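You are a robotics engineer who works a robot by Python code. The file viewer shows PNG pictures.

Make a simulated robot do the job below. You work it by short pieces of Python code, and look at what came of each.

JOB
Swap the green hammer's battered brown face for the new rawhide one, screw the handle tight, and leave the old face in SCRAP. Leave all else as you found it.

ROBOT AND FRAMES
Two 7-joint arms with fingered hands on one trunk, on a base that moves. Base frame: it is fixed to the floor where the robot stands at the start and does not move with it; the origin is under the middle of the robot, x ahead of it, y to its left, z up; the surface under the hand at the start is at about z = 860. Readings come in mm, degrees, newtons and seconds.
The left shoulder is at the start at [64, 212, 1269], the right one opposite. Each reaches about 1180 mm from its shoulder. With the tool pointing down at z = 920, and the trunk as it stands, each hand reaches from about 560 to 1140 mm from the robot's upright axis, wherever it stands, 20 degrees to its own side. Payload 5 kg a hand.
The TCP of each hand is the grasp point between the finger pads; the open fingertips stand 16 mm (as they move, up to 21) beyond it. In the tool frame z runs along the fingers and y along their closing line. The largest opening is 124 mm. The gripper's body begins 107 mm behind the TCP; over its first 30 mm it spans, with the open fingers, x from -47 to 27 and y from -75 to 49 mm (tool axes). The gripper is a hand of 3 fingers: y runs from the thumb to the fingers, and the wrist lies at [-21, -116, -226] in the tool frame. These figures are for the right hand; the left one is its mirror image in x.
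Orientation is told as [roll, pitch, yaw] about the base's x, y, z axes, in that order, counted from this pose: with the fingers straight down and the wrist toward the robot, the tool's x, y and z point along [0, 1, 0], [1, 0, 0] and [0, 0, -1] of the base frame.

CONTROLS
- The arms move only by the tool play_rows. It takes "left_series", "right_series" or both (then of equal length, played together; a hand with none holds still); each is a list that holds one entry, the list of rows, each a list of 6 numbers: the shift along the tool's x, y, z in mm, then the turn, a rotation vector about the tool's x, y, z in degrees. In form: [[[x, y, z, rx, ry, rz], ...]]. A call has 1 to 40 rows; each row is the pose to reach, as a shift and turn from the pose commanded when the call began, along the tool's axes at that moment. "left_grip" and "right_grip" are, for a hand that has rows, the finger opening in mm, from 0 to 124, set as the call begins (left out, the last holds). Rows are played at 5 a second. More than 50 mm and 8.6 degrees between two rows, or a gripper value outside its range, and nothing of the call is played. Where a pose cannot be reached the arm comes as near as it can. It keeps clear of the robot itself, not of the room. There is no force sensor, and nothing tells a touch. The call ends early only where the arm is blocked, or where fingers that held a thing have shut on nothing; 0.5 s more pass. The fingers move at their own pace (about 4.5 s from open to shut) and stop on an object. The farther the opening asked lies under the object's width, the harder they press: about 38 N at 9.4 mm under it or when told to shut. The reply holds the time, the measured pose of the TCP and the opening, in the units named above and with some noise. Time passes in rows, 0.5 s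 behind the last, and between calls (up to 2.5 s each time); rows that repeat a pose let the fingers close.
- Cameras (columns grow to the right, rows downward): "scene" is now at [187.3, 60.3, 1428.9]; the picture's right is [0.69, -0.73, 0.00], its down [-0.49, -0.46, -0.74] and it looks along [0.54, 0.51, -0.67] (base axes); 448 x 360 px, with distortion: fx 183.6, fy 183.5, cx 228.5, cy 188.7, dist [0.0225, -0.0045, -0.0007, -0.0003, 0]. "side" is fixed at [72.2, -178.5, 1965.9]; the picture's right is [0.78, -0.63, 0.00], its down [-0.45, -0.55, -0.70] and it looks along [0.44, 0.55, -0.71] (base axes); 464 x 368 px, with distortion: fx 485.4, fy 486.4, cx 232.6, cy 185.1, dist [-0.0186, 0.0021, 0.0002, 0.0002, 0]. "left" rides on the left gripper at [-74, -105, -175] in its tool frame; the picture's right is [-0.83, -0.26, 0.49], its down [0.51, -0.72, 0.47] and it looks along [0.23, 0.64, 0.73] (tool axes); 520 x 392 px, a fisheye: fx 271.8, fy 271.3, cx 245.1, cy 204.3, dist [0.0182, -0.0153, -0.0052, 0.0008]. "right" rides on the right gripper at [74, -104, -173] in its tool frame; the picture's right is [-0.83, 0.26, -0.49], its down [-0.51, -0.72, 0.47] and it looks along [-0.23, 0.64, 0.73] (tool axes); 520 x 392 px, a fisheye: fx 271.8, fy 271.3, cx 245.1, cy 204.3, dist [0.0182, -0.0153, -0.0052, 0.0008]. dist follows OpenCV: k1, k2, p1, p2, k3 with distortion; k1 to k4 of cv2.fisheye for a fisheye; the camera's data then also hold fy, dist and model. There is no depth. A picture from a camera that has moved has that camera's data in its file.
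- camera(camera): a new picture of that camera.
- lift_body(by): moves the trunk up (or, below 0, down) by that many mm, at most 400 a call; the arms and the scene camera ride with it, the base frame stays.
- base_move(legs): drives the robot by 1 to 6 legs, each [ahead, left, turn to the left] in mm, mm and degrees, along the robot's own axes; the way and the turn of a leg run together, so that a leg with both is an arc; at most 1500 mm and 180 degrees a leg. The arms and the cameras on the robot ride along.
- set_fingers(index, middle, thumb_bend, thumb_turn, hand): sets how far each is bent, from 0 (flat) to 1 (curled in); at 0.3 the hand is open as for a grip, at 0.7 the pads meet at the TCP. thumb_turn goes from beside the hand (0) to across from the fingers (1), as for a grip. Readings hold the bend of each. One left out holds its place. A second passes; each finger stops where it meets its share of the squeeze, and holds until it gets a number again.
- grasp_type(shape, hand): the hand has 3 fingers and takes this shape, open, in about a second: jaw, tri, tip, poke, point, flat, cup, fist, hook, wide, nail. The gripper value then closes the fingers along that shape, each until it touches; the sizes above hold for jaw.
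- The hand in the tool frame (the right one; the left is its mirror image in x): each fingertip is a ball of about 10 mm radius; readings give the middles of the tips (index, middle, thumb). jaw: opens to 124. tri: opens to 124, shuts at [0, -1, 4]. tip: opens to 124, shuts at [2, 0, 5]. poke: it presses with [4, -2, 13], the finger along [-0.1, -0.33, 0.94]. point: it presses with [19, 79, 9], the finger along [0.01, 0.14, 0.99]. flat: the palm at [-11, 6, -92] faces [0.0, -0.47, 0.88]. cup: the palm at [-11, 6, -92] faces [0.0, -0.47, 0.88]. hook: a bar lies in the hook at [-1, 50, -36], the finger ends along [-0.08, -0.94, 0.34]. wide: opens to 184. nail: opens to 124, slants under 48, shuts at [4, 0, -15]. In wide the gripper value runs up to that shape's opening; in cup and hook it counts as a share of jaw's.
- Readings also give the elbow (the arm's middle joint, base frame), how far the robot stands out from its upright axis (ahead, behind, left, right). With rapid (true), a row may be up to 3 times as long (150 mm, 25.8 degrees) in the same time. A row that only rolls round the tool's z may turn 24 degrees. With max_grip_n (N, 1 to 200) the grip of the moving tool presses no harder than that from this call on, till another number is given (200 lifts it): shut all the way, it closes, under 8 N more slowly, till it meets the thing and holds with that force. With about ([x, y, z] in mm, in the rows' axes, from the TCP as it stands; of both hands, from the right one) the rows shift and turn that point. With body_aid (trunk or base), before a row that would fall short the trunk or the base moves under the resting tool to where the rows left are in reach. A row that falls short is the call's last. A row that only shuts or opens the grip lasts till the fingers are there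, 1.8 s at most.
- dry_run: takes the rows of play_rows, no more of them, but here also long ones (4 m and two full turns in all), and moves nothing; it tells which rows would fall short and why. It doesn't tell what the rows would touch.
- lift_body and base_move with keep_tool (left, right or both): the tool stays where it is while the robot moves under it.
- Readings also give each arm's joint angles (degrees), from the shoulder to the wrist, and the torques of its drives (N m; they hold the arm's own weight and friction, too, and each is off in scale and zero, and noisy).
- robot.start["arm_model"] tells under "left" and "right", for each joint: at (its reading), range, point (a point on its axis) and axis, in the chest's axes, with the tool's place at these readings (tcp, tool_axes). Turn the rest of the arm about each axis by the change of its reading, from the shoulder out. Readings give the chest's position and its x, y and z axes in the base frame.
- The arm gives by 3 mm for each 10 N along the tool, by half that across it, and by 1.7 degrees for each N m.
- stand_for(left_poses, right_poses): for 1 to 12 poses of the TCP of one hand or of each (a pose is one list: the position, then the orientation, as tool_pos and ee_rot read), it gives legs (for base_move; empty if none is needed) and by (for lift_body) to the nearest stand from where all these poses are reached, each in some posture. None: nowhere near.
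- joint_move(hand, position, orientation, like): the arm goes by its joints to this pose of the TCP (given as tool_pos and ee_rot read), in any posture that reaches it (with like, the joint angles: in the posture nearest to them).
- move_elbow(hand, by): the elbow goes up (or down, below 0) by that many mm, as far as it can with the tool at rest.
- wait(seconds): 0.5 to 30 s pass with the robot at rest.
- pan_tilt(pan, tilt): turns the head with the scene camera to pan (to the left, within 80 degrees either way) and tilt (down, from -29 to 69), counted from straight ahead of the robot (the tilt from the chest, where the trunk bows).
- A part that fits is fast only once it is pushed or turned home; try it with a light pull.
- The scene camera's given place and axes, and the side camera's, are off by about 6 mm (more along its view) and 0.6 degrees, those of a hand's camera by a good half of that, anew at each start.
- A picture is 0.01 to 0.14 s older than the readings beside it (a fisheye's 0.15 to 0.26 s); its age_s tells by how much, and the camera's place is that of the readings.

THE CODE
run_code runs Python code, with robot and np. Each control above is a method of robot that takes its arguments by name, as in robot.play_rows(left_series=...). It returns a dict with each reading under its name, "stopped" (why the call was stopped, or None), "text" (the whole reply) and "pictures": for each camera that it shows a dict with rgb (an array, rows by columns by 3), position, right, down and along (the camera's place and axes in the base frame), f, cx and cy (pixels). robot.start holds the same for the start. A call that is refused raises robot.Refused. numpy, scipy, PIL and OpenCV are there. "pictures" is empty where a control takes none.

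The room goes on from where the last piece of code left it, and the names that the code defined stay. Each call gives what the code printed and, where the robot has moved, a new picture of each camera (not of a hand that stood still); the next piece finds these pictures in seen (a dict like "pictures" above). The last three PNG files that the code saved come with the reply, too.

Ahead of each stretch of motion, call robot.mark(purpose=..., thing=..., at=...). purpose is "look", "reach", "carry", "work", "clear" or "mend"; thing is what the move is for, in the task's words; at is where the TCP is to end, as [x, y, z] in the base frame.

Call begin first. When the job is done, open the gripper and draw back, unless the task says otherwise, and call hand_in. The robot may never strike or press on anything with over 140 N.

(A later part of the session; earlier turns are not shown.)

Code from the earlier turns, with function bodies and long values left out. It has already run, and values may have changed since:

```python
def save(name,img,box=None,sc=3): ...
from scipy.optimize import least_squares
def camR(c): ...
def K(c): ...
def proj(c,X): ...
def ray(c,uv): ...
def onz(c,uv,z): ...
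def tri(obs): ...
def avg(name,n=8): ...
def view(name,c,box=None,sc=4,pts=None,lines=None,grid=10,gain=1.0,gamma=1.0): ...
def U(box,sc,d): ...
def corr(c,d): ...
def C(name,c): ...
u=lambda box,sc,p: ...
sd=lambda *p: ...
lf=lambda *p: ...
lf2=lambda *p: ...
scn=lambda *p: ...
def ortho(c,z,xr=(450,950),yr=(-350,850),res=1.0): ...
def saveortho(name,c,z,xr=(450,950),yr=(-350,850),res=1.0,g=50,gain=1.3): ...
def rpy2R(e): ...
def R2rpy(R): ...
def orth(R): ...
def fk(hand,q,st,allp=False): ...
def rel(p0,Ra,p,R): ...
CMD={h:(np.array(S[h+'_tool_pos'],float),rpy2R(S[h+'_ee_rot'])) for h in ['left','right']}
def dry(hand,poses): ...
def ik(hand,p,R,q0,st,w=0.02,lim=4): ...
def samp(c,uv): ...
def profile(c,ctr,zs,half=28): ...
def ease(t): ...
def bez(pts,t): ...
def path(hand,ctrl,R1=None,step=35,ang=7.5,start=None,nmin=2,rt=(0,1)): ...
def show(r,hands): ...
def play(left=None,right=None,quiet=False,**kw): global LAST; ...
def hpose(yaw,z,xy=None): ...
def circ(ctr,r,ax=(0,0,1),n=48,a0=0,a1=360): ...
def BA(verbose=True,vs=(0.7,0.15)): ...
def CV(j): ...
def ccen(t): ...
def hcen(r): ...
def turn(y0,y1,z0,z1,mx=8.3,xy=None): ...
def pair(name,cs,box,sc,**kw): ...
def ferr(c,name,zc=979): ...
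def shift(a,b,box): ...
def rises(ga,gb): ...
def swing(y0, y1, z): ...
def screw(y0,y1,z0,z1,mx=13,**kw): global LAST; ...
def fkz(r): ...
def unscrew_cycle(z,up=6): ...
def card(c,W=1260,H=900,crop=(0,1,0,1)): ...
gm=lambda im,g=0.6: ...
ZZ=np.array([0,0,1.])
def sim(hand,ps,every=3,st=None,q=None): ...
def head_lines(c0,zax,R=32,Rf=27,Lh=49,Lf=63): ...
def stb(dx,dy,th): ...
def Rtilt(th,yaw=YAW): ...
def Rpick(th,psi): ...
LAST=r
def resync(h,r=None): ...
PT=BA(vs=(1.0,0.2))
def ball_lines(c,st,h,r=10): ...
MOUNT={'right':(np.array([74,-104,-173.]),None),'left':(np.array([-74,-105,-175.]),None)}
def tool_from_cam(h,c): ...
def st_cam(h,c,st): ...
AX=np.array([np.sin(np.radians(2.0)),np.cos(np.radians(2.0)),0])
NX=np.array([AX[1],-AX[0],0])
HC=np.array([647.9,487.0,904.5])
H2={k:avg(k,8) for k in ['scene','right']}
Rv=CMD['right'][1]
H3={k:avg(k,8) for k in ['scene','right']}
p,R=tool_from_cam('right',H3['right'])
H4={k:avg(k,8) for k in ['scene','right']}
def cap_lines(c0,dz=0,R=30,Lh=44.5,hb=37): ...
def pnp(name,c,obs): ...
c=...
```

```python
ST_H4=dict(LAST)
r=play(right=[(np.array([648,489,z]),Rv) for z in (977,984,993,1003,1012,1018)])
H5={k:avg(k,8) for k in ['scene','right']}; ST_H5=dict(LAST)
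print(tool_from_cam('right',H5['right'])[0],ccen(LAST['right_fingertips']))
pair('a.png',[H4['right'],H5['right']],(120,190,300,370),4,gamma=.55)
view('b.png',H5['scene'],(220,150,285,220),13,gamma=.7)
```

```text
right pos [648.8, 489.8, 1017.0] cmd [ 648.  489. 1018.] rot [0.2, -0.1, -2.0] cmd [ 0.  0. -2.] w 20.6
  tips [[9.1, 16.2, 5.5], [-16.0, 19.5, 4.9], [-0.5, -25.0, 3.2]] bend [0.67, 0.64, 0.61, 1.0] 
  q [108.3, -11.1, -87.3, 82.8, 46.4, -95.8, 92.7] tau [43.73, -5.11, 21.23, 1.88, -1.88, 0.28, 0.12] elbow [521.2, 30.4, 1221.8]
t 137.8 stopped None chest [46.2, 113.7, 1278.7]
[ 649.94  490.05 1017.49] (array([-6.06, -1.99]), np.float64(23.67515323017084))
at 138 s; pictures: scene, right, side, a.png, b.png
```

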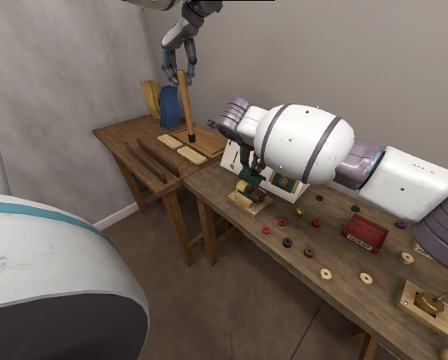

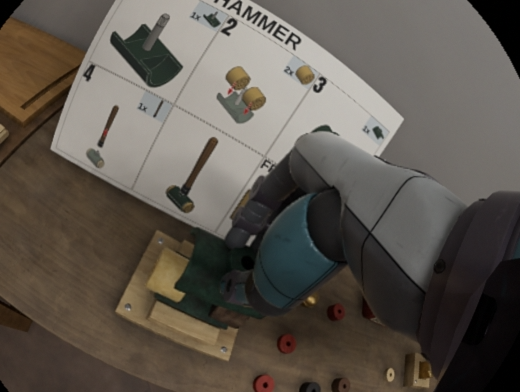

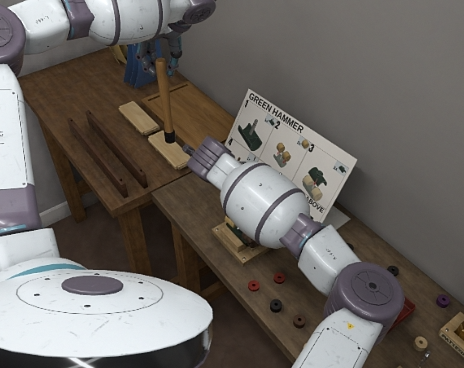

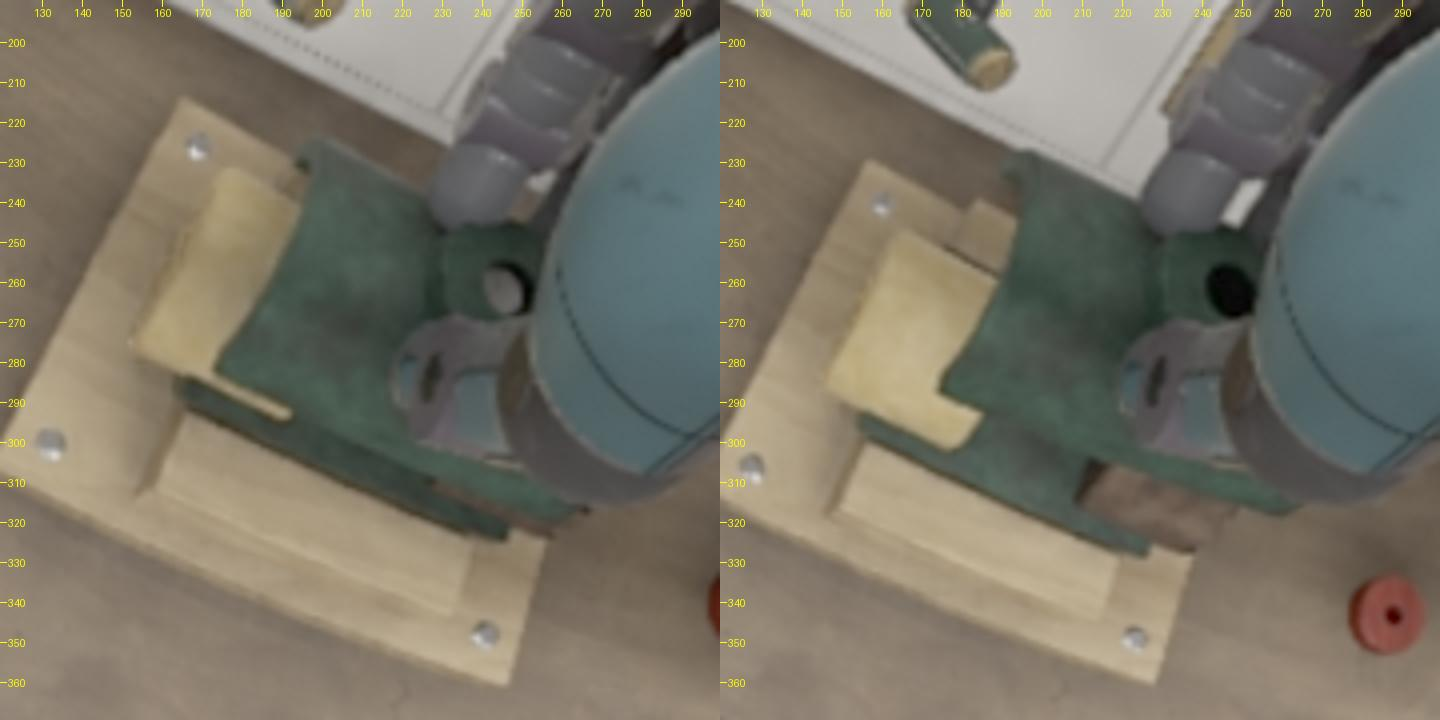

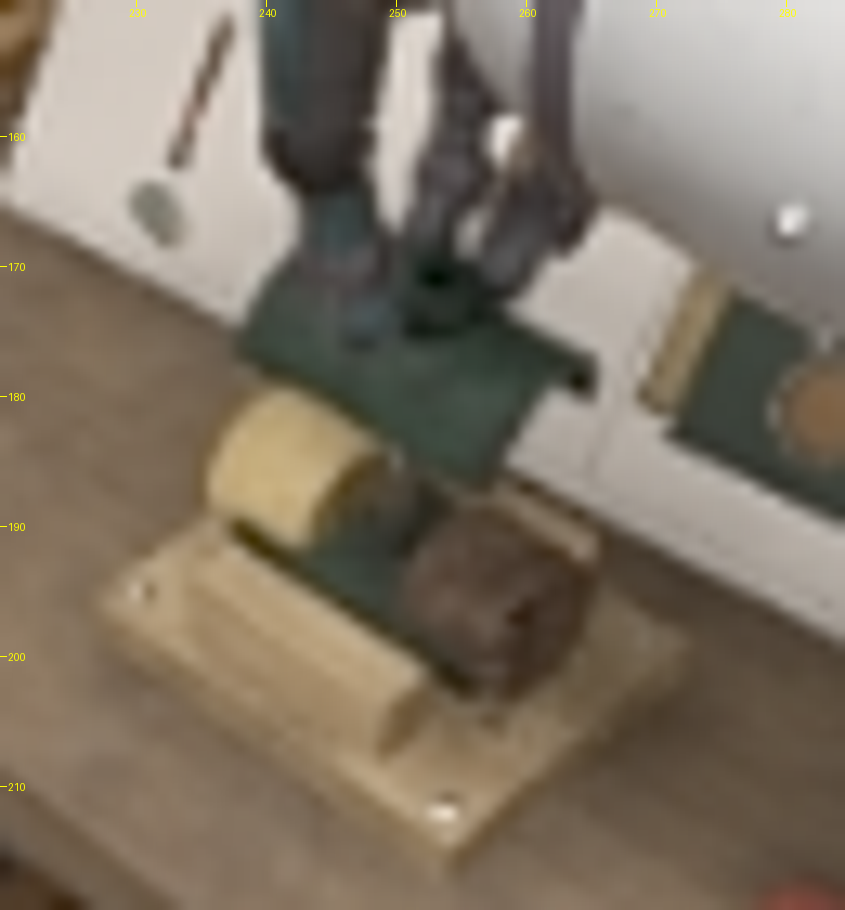

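```python
ps=path('right',[(650,400,1022),(655,150,1010),(655,150,915)],step=26)
print(dry('right',ps)['text'][:80])
r=play(right=ps)
H6={k:avg(k,8) for k in ['scene','right','side']}
pair('a.png',[H5['right'],H6['right']],(120,190,300,370),4,gamma=.55)
view('b.png',H6['scene'],(220,165,280,220),14,gamma=.7)
view('c.png',H6['side'],(205,190,285,270),12,gamma=.7)
```

```text
every row is in reach
right fingertips at the last pose, as now bent (base frame
right pos [654.5, 152.4, 913.0] cmd [655. 150. 915.] rot [0.2, -0.1, -2.0] cmd [ 0.  0. -2.] w 20.6
  tips [[10.1, 15.9, 4.0], [-16.9, 19.0, 3.8], [0.1, -24.2, 4.3]] bend [0.67, 0.65, 0.61, 1.0] 
  q [101.4, 29.9, -92.6, 117.1, 38.5, -87.5, 91.7] tau [41.65, -1.8, 22.05, 4.58, -1.87, 0.06, 0.23] elbow [487.5, -304.2, 1168.4]
t 142.8 stopped None chest [46.5, 115.8, 1277.3]
at 143 s; pictures: scene, right, side, a.png, b.png, c.png
```

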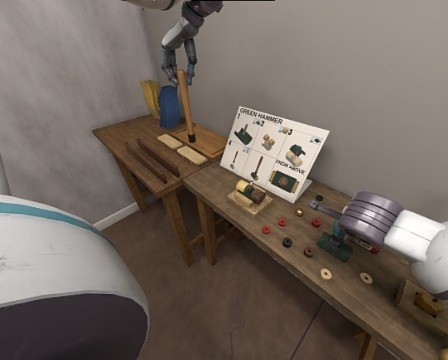

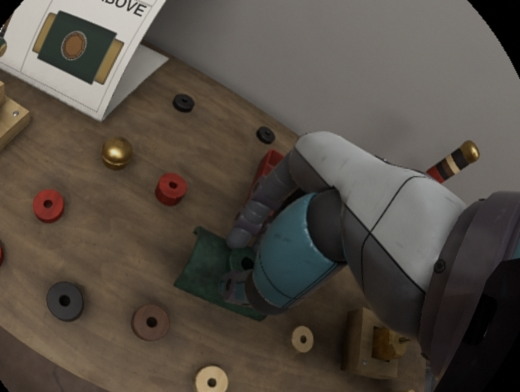

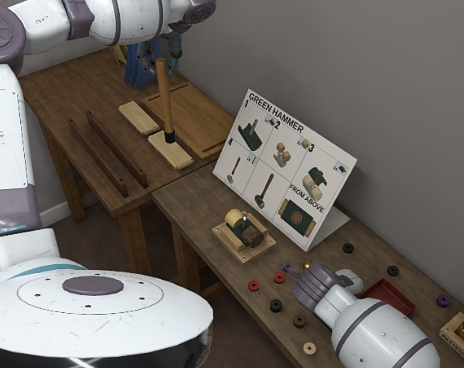

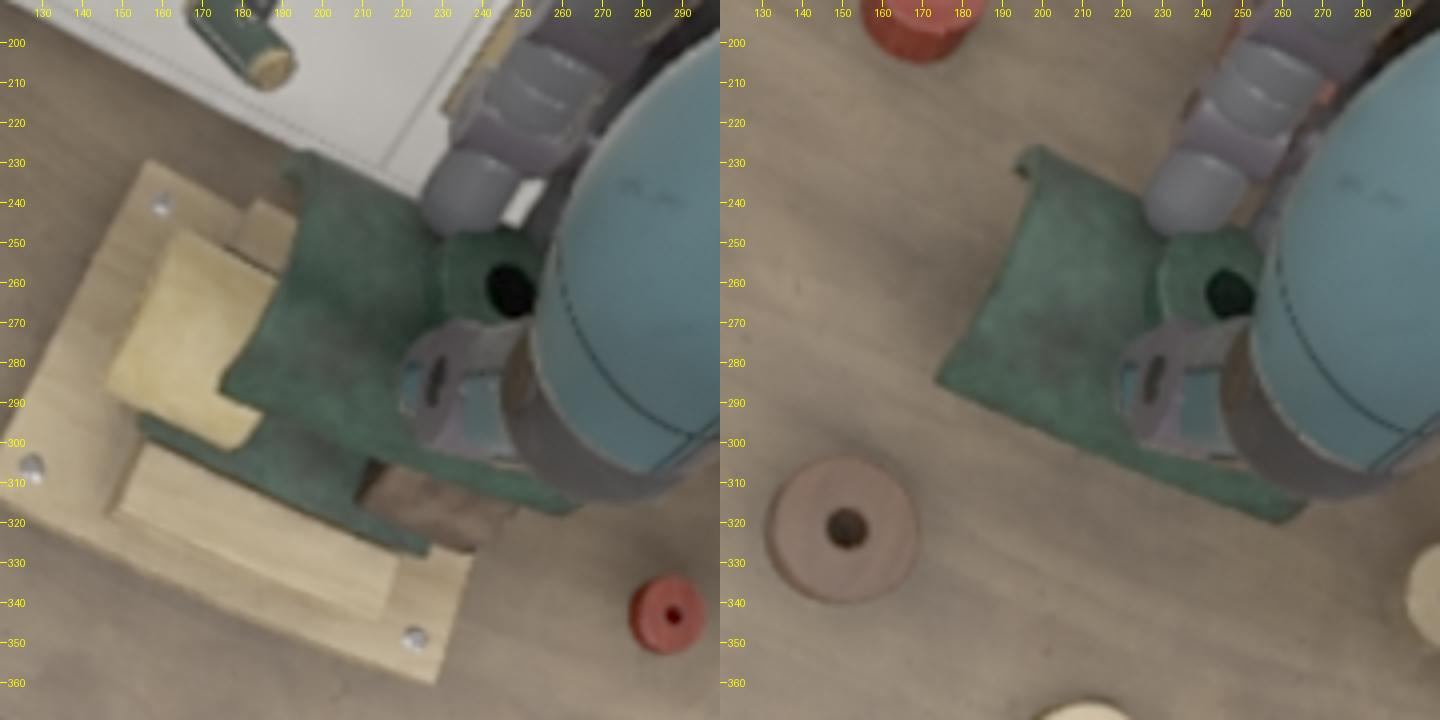

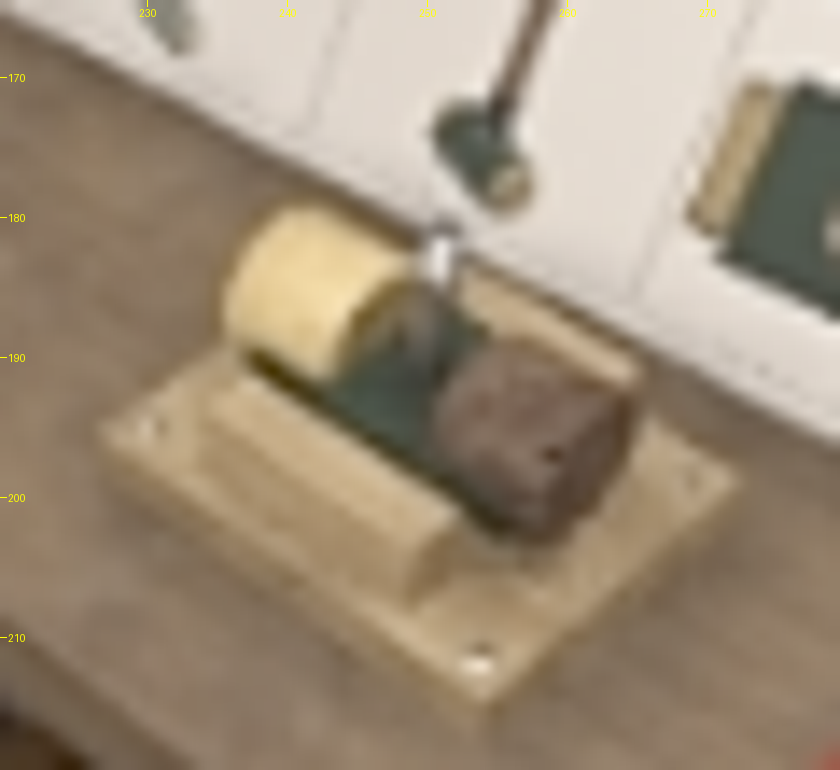

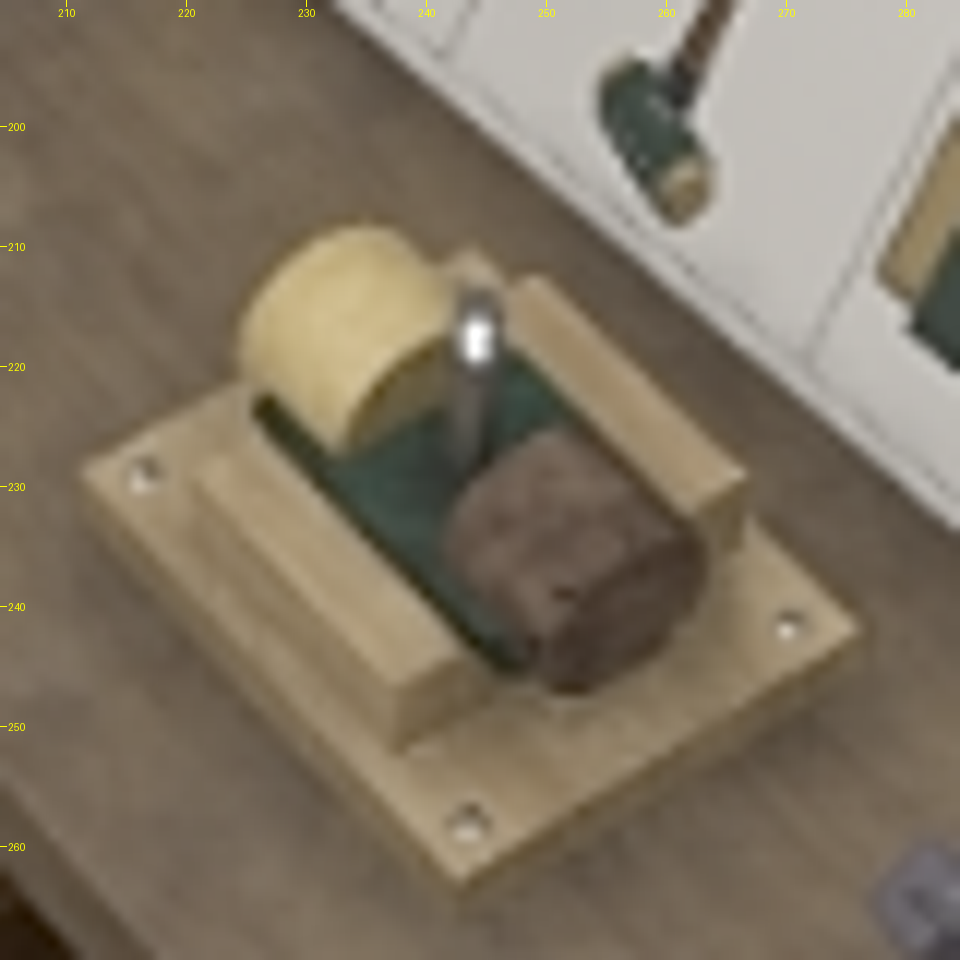

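```python
r=play(right=[(np.array([655,150,z]),Rv) for z in (910,905,901,898,897)])
H7={k:avg(k,8) for k in ['right']}; ST_H7=dict(LAST)
print(tool_from_cam('right',H6['right'])[0],tool_from_cam('right',H7['right'])[0],ccen(LAST['right_fingertips']))
pair('a.png',[H4['right'],H7['right']],(120,190,300,370),4,gamma=.55)
```

```text
right pos [653.5, 151.7, 898.4] cmd [655. 150. 897.] rot [-0.1, -0.5, -2.0] cmd [ 0.  0. -2.] w 20.9
  tips [[8.1, 15.0, 4.7], [-16.4, 18.8, 3.2], [-0.1, -26.1, 4.5]] bend [0.67, 0.66, 0.61, 1.0] 
  q [100.2, 29.7, -93.2, 116.6, 36.7, -87.2, 91.8] tau [37.78, -1.22, 18.66, 4.37, -1.13, 0.08, 0.26] elbow [482.0, -305.0, 1162.5]
t 144.0 stopped None chest [47.6, 114.1, 1277.6]
[655.13 151.4  913.54] [654.72 152.11 897.87] (array([-7.28, -3.3 ]), np.float64(23.905722323048074))
at 144 s; pictures: scene, right, side, a.png
```

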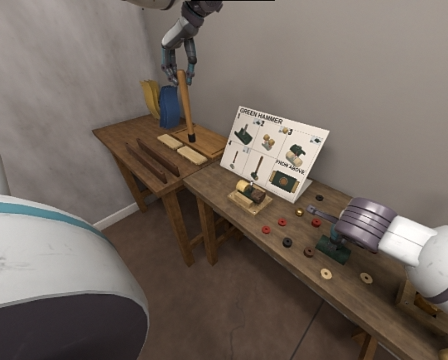

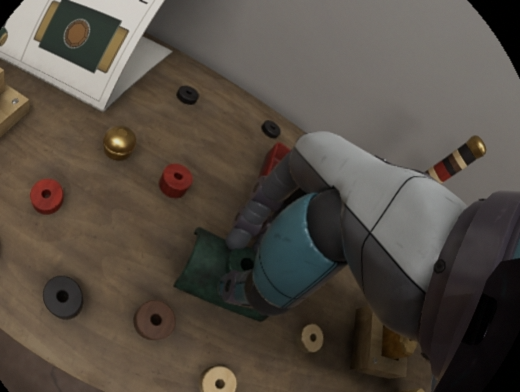

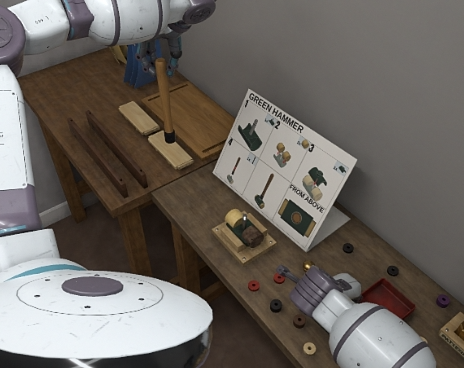

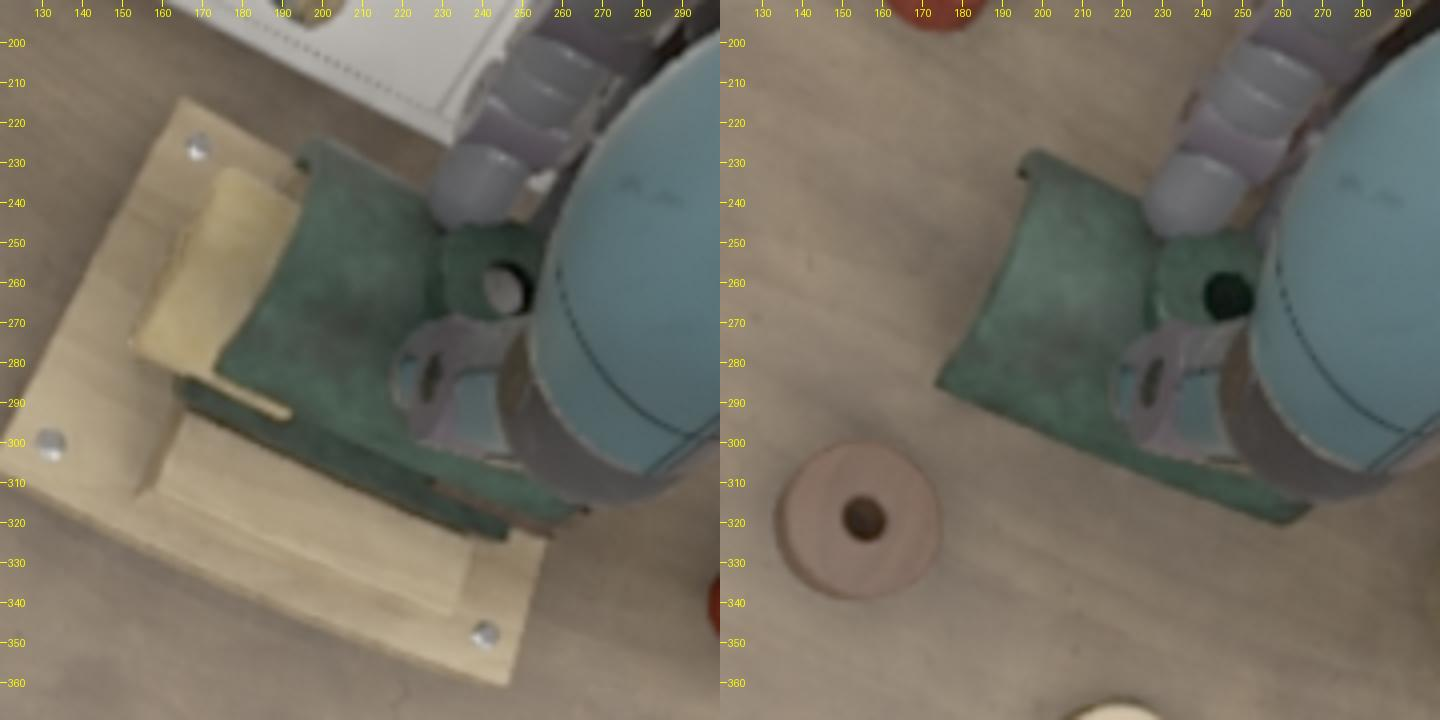

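```python
def toolcam(h,c):
    t=dict(c); t['position']=MOUNT[h][0]; t['right'],t['down'],t['along']=MOUNT[h][1]; return C(h,t)
tc=toolcam('right',H4['right'])
for uv in [(246.3,261.3),(247,262),(246.3,263.2)]:
    print([onz(tc,uv,z) for z in (0,2,4,6)])
sdc=dict(CV(2)); sdc['rgb']=H6['side']['rgb']
def face_lines(c0,ax,L=38,R=25.4):
    ax=np.array(ax,float); return [circ(np.array(c0)+ax*s,R,ax) for s in (-L/2,L/2)]
ln=face_lines(HC+AX*38,AX)+face_lines(HC-AX*38,AX)+[circ(PT['stud'],6)]
view('a.png',sdc,(215,200,275,260),16,gamma=.7,lines=ln)
c=pnp('right',H5['right'],U((120,190),4,dict(sFL=(161,204),sNL=(31,468),sNR=(415,638),pNR=(436,685),pFL=(148,159),kNR=(385,617),kNL=(120,506))))
view('b.png',c,(130,220,270,345),8,gamma=.55,lines=ln)
# new face
NF=np.array([545,-144,860.])
view('c.png',CV(0),(365,290,425,345),16,lines=face_lines(NF+ZZ*19,ZZ))
```

```text
[array([ 0.07, -2.78,  0.  ]), array([-0.78, -1.61,  2.  ]), array([-1.63, -0.44,  4.  ]), array([-2.47,  0.73,  6.  ])]
[array([-0.69, -3.05,  0.  ]), array([-1.55, -1.89,  2.  ]), array([-2.41, -0.72,  4.  ]), array([-3.26,  0.45,  6.  ])]
[array([-0.41, -4.34,  0.  ]), array([-1.26, -3.19,  2.  ]), array([-2.12, -2.04,  4.  ]), array([-2.97, -0.89,  6.  ])]
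pnp [-0.24  1.66 -0.64 -0.03  0.28  0.14] rms 0.34049519917049564
at 144 s; pictures: a.png, b.png, c.png
```

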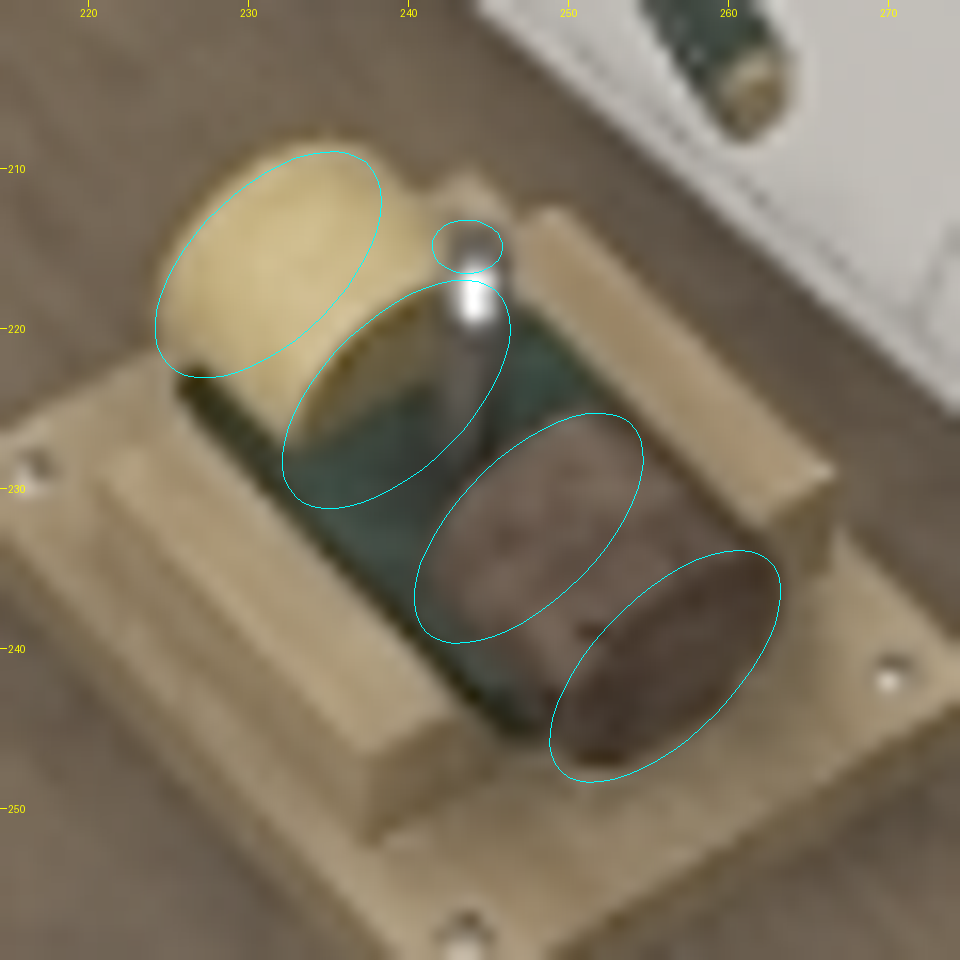

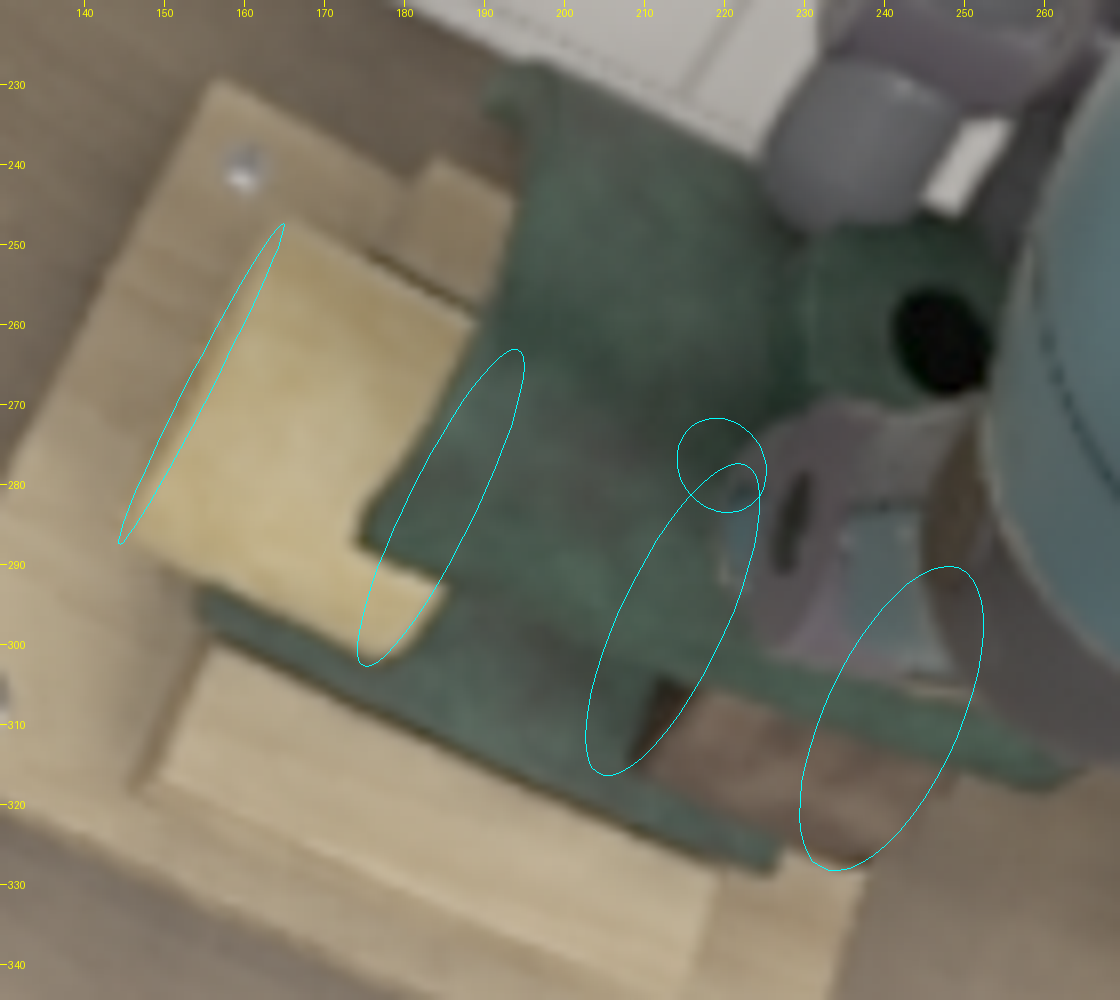

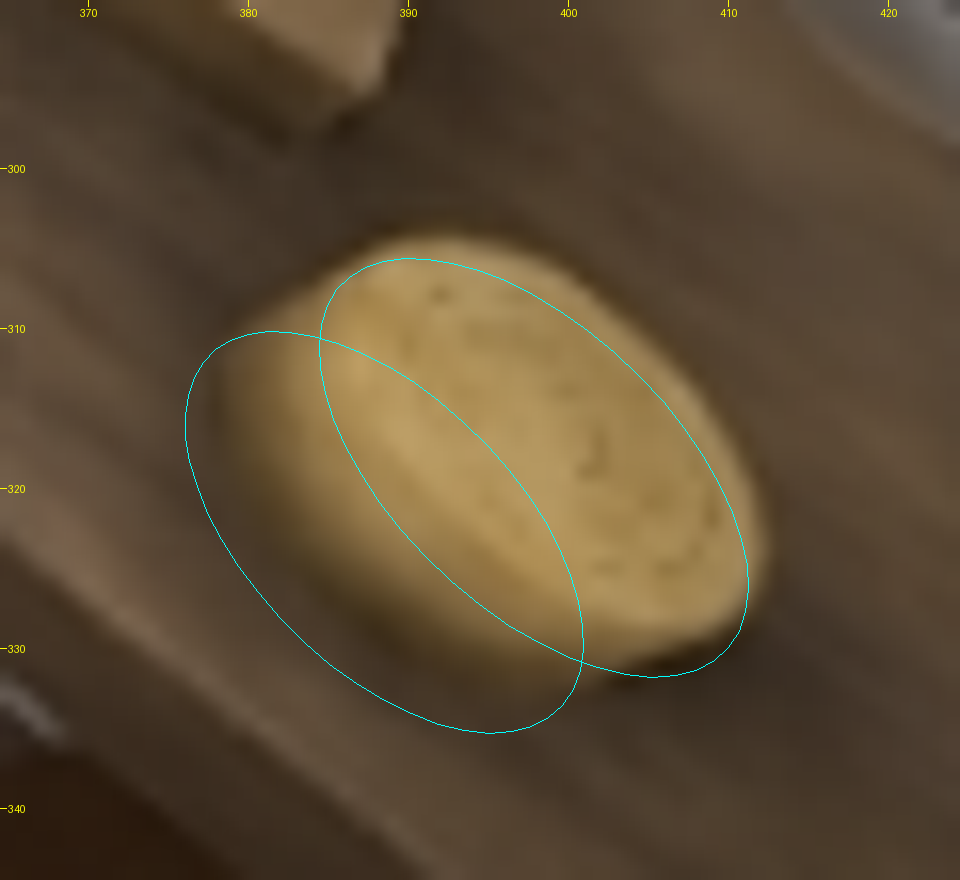

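```python
CAP_TABLE=np.array([655,150,897.])
robot.mark(purpose='clear',thing="upper half of the green hammer's head",at=[655,150,930])
r=play(right=[CMD['right']],right_grip=42,quiet=True); print(r['right_width'])
H8=avg('right',8)
robot.mark(purpose='reach',thing='battered brown face',at=[644,429,914])
r=play(right=path('right',[(655,150,975),(646,330,1000),(644.5,429,972)],step=32),right_grip=90)
r=robot.grasp_type(shape='tip',hand='right'); LAST=r; show(r,['right'])
pair('a.png',[H7['right'],H8],(120,190,300,370),4,gamma=.55)
```

```text
44.8
right pos [644.4, 429.6, 969.9] cmd [644.5 429.  972. ] rot [-0.2, -0.1, -2.0] cmd [ 0.  0. -2.] w 88.1
  tips [[9.2, 54.1, 5.2], [-14.3, 53.6, 4.6], [0.0, -55.8, 3.6]] bend [0.41, 0.41, 0.42, 0.99] 
  q [105.0, -3.7, -89.5, 91.7, 43.6, -95.5, 95.0] tau [41.02, -4.49, 19.69, 2.84, -1.35, 0.13, 0.17] elbow [533.2, -31.9, 1192.8]
t 148.9 stopped None chest [47.9, 114.3, 1277.6]
right pos [644.3, 429.2, 969.9] cmd [644.5 429.  972. ] rot [-0.1, -0.1, -2.0] cmd [ 0.  0. -2.] w 110.9
  tips [[0.9, 66.1, 5.2], [-13.4, -4.5, -49.4], [0.6, -71.8, 2.3]] bend [0.32, 0.9, 0.35, 0.98] 
  q [105.0, -3.6, -89.5, 91.8, 43.5, -95.5, 95.1] tau [41.56, -5.95, 20.13, 3.31, -1.23, 0.13, 0.23] elbow [531.5, -32.8, 1189.8]
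t 149.8 stopped None chest [47.8, 114.0, 1277.6]
at 150 s; pictures: scene, right, side, a.png
```

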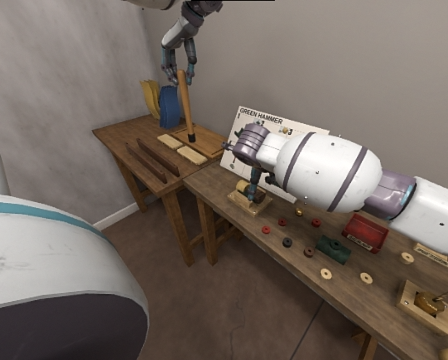

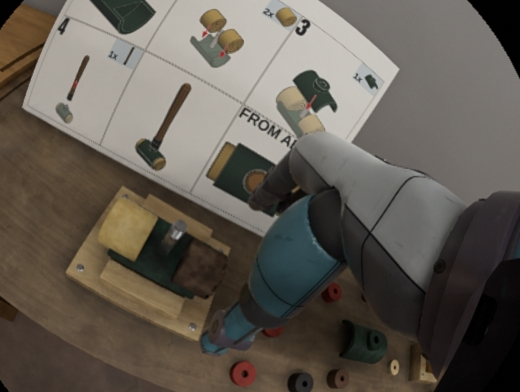

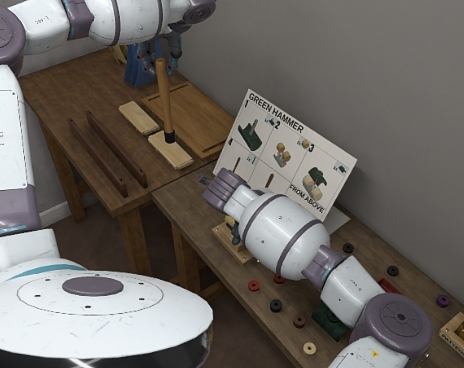

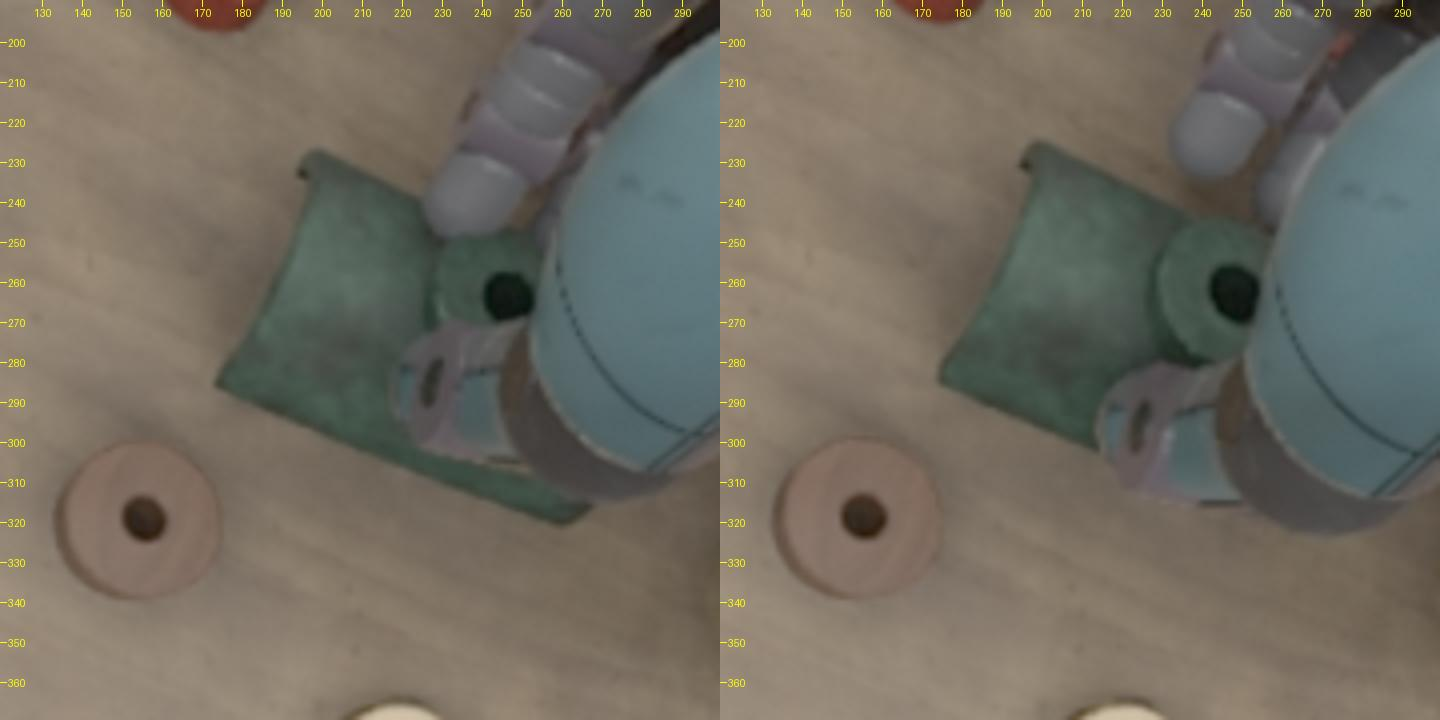

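```python
J0={k:avg(k,10) for k in ['right','scene']}
view('a.png',J0['right'],(60,180,250,350),6,gamma=.55)
print(tool_from_cam('right',J0['right'])[0])
c=C('right',J0['right'])
ln=face_lines(HC+AX*38,AX)+face_lines(HC-AX*38,AX)+[circ(PT['stud'],6)]+[np.array([HC+AX*a*44.5+NX*b*30 for a,b in ((1,1),(1,-1),(-1,-1),(-1,1),(1,1))])]
view('b.png',c,(90,185,290,330),6,gamma=.5,lines=ln+ball_lines(c,st_cam('right',J0['right'],LAST),'right'),pts=np.array(list(PT.values())))
```

```text
[646.92 427.9  970.4 ]
at 155 s; pictures: a.png, b.png
```

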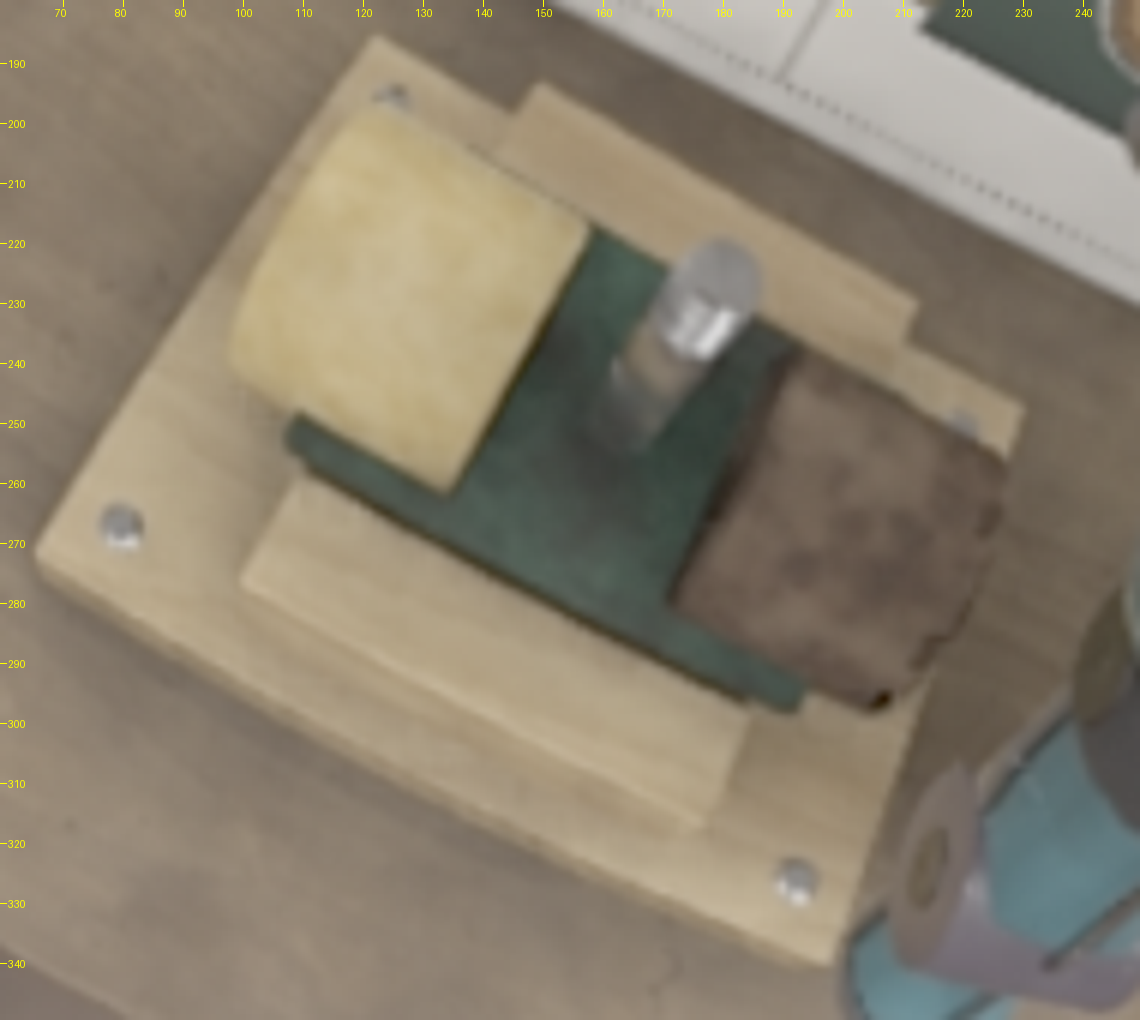

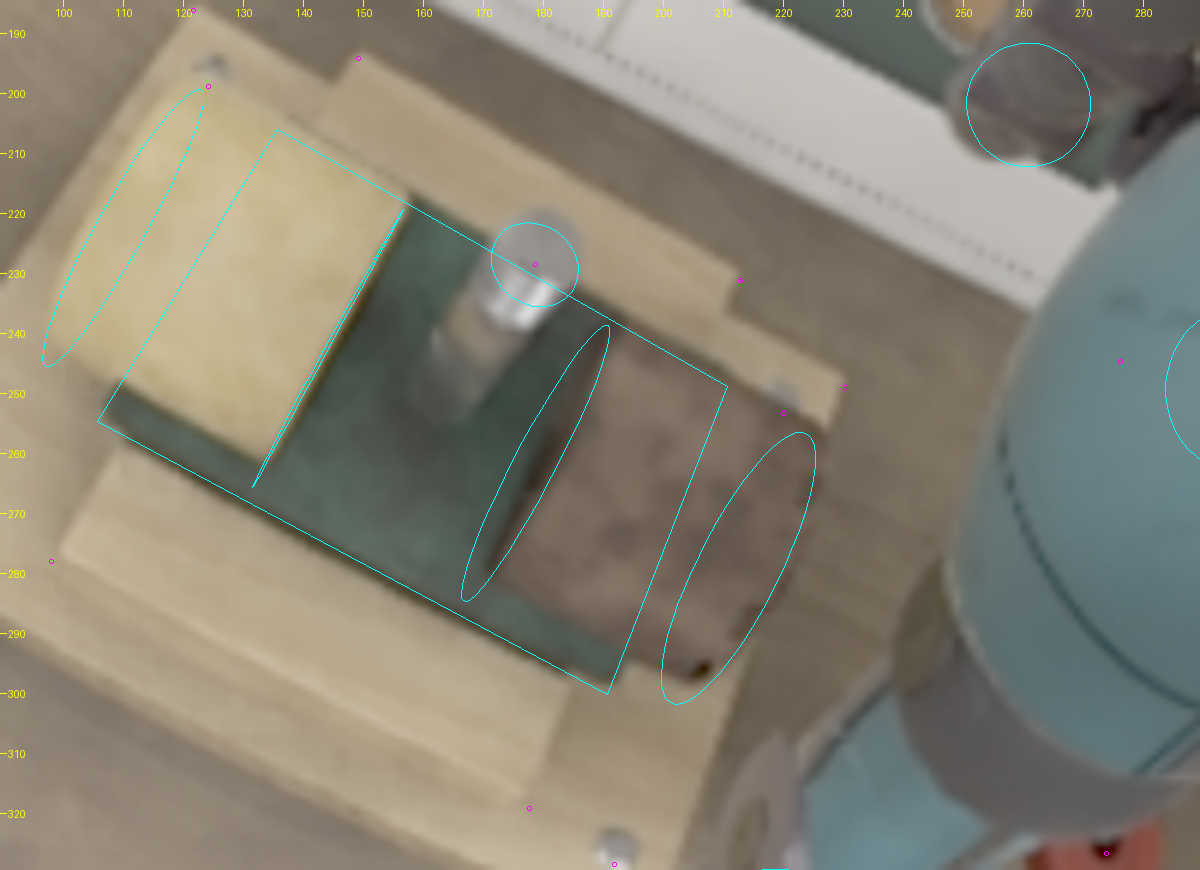

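```python
def true_tool(h,cp):
    tc=toolcam(h,cp); R=camR(cp).T@camR(tc); p=np.array(cp['position'])-R@tc['position']
    return p+R@(np.array([2.8,0,0]) if h=='right' else np.zeros(3)),R
cJ0=pnp('right',J0['right'],U((60,180),6,dict(sNL=(121,527),sNR=(797,881),pNL=(33,552),pNR=(832,966),pFL=(377,33),pFR=(1026,405),kNL=(238,581),kNR=(704,828),kFL=(542,80),kFR=(921,300))))
p,R=true_tool('right',cJ0); print(p,R2rpy(R)); OFF=CMD['right'][0]-p; print('cmd-true',OFF)
def hc(p): d=np.array(p)-HC; return np.array([d@NX,-(d@AX),d[2]])   # lateral, s (outward to the right), h
def wc(l,s,h): return HC+NX*l-AX*s+ZZ*h
print('rim corners',[hc(onz(cJ0,u((60,180),6,q),904.5)) for q in ((283,447),(797,717))],'stud',hc(onz(cJ0,u((60,180),6,(722,276)),962)))
tgt=wc(1.0,53.3,10)+OFF*[1,1,0.6]; print(tgt)
r=play(right=path('right',[tgt+[0,0,30],tgt],step=9),right_grip=64)
J1={k:avg(k,8) for k in ['right','scene']}
view('a.png',J1['right'],(60,140,300,350),5,gamma=.55)
view('b.png',J1['scene'],(220,165,280,220),14,gamma=.7)
```

```text
pnp [ 0.87  0.41 -1.39 -0.24 -0.16 -0.05] rms 0.3632902647938454
[645.13 430.23 971.07] [ 0.04  0.06 -2.03]
cmd-true [-0.63 -1.23  0.93]
rim corners [array([-30.81, -43.68,   0.  ]), array([-30.14,  46.26,   0.  ])] stud [ 1.19  0.29 57.5 ]
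[646.41 432.46 915.06]
right pos [646.4, 432.3, 912.3] cmd [646.4 432.5 915.1] rot [-0.1, -0.1, -2.0] cmd [ 0.  0. -2.] w 63.5
  tips [[-0.1, 40.5, 5.6], [-12.8, -3.2, -56.0], [0.3, -43.2, 3.7]] bend [0.49, 0.93, 0.49, 1.0] 
  q [101.5, -4.2, -92.7, 89.3, 40.1, -92.2, 96.0] tau [41.25, -6.62, 20.0, 4.07, -1.53, 0.22, 0.21] elbow [526.6, -25.4, 1162.0]
t 159.3 stopped None chest [45.7, 113.7, 1278.1]
at 159 s; pictures: scene, right, side, a.png, b.png
```

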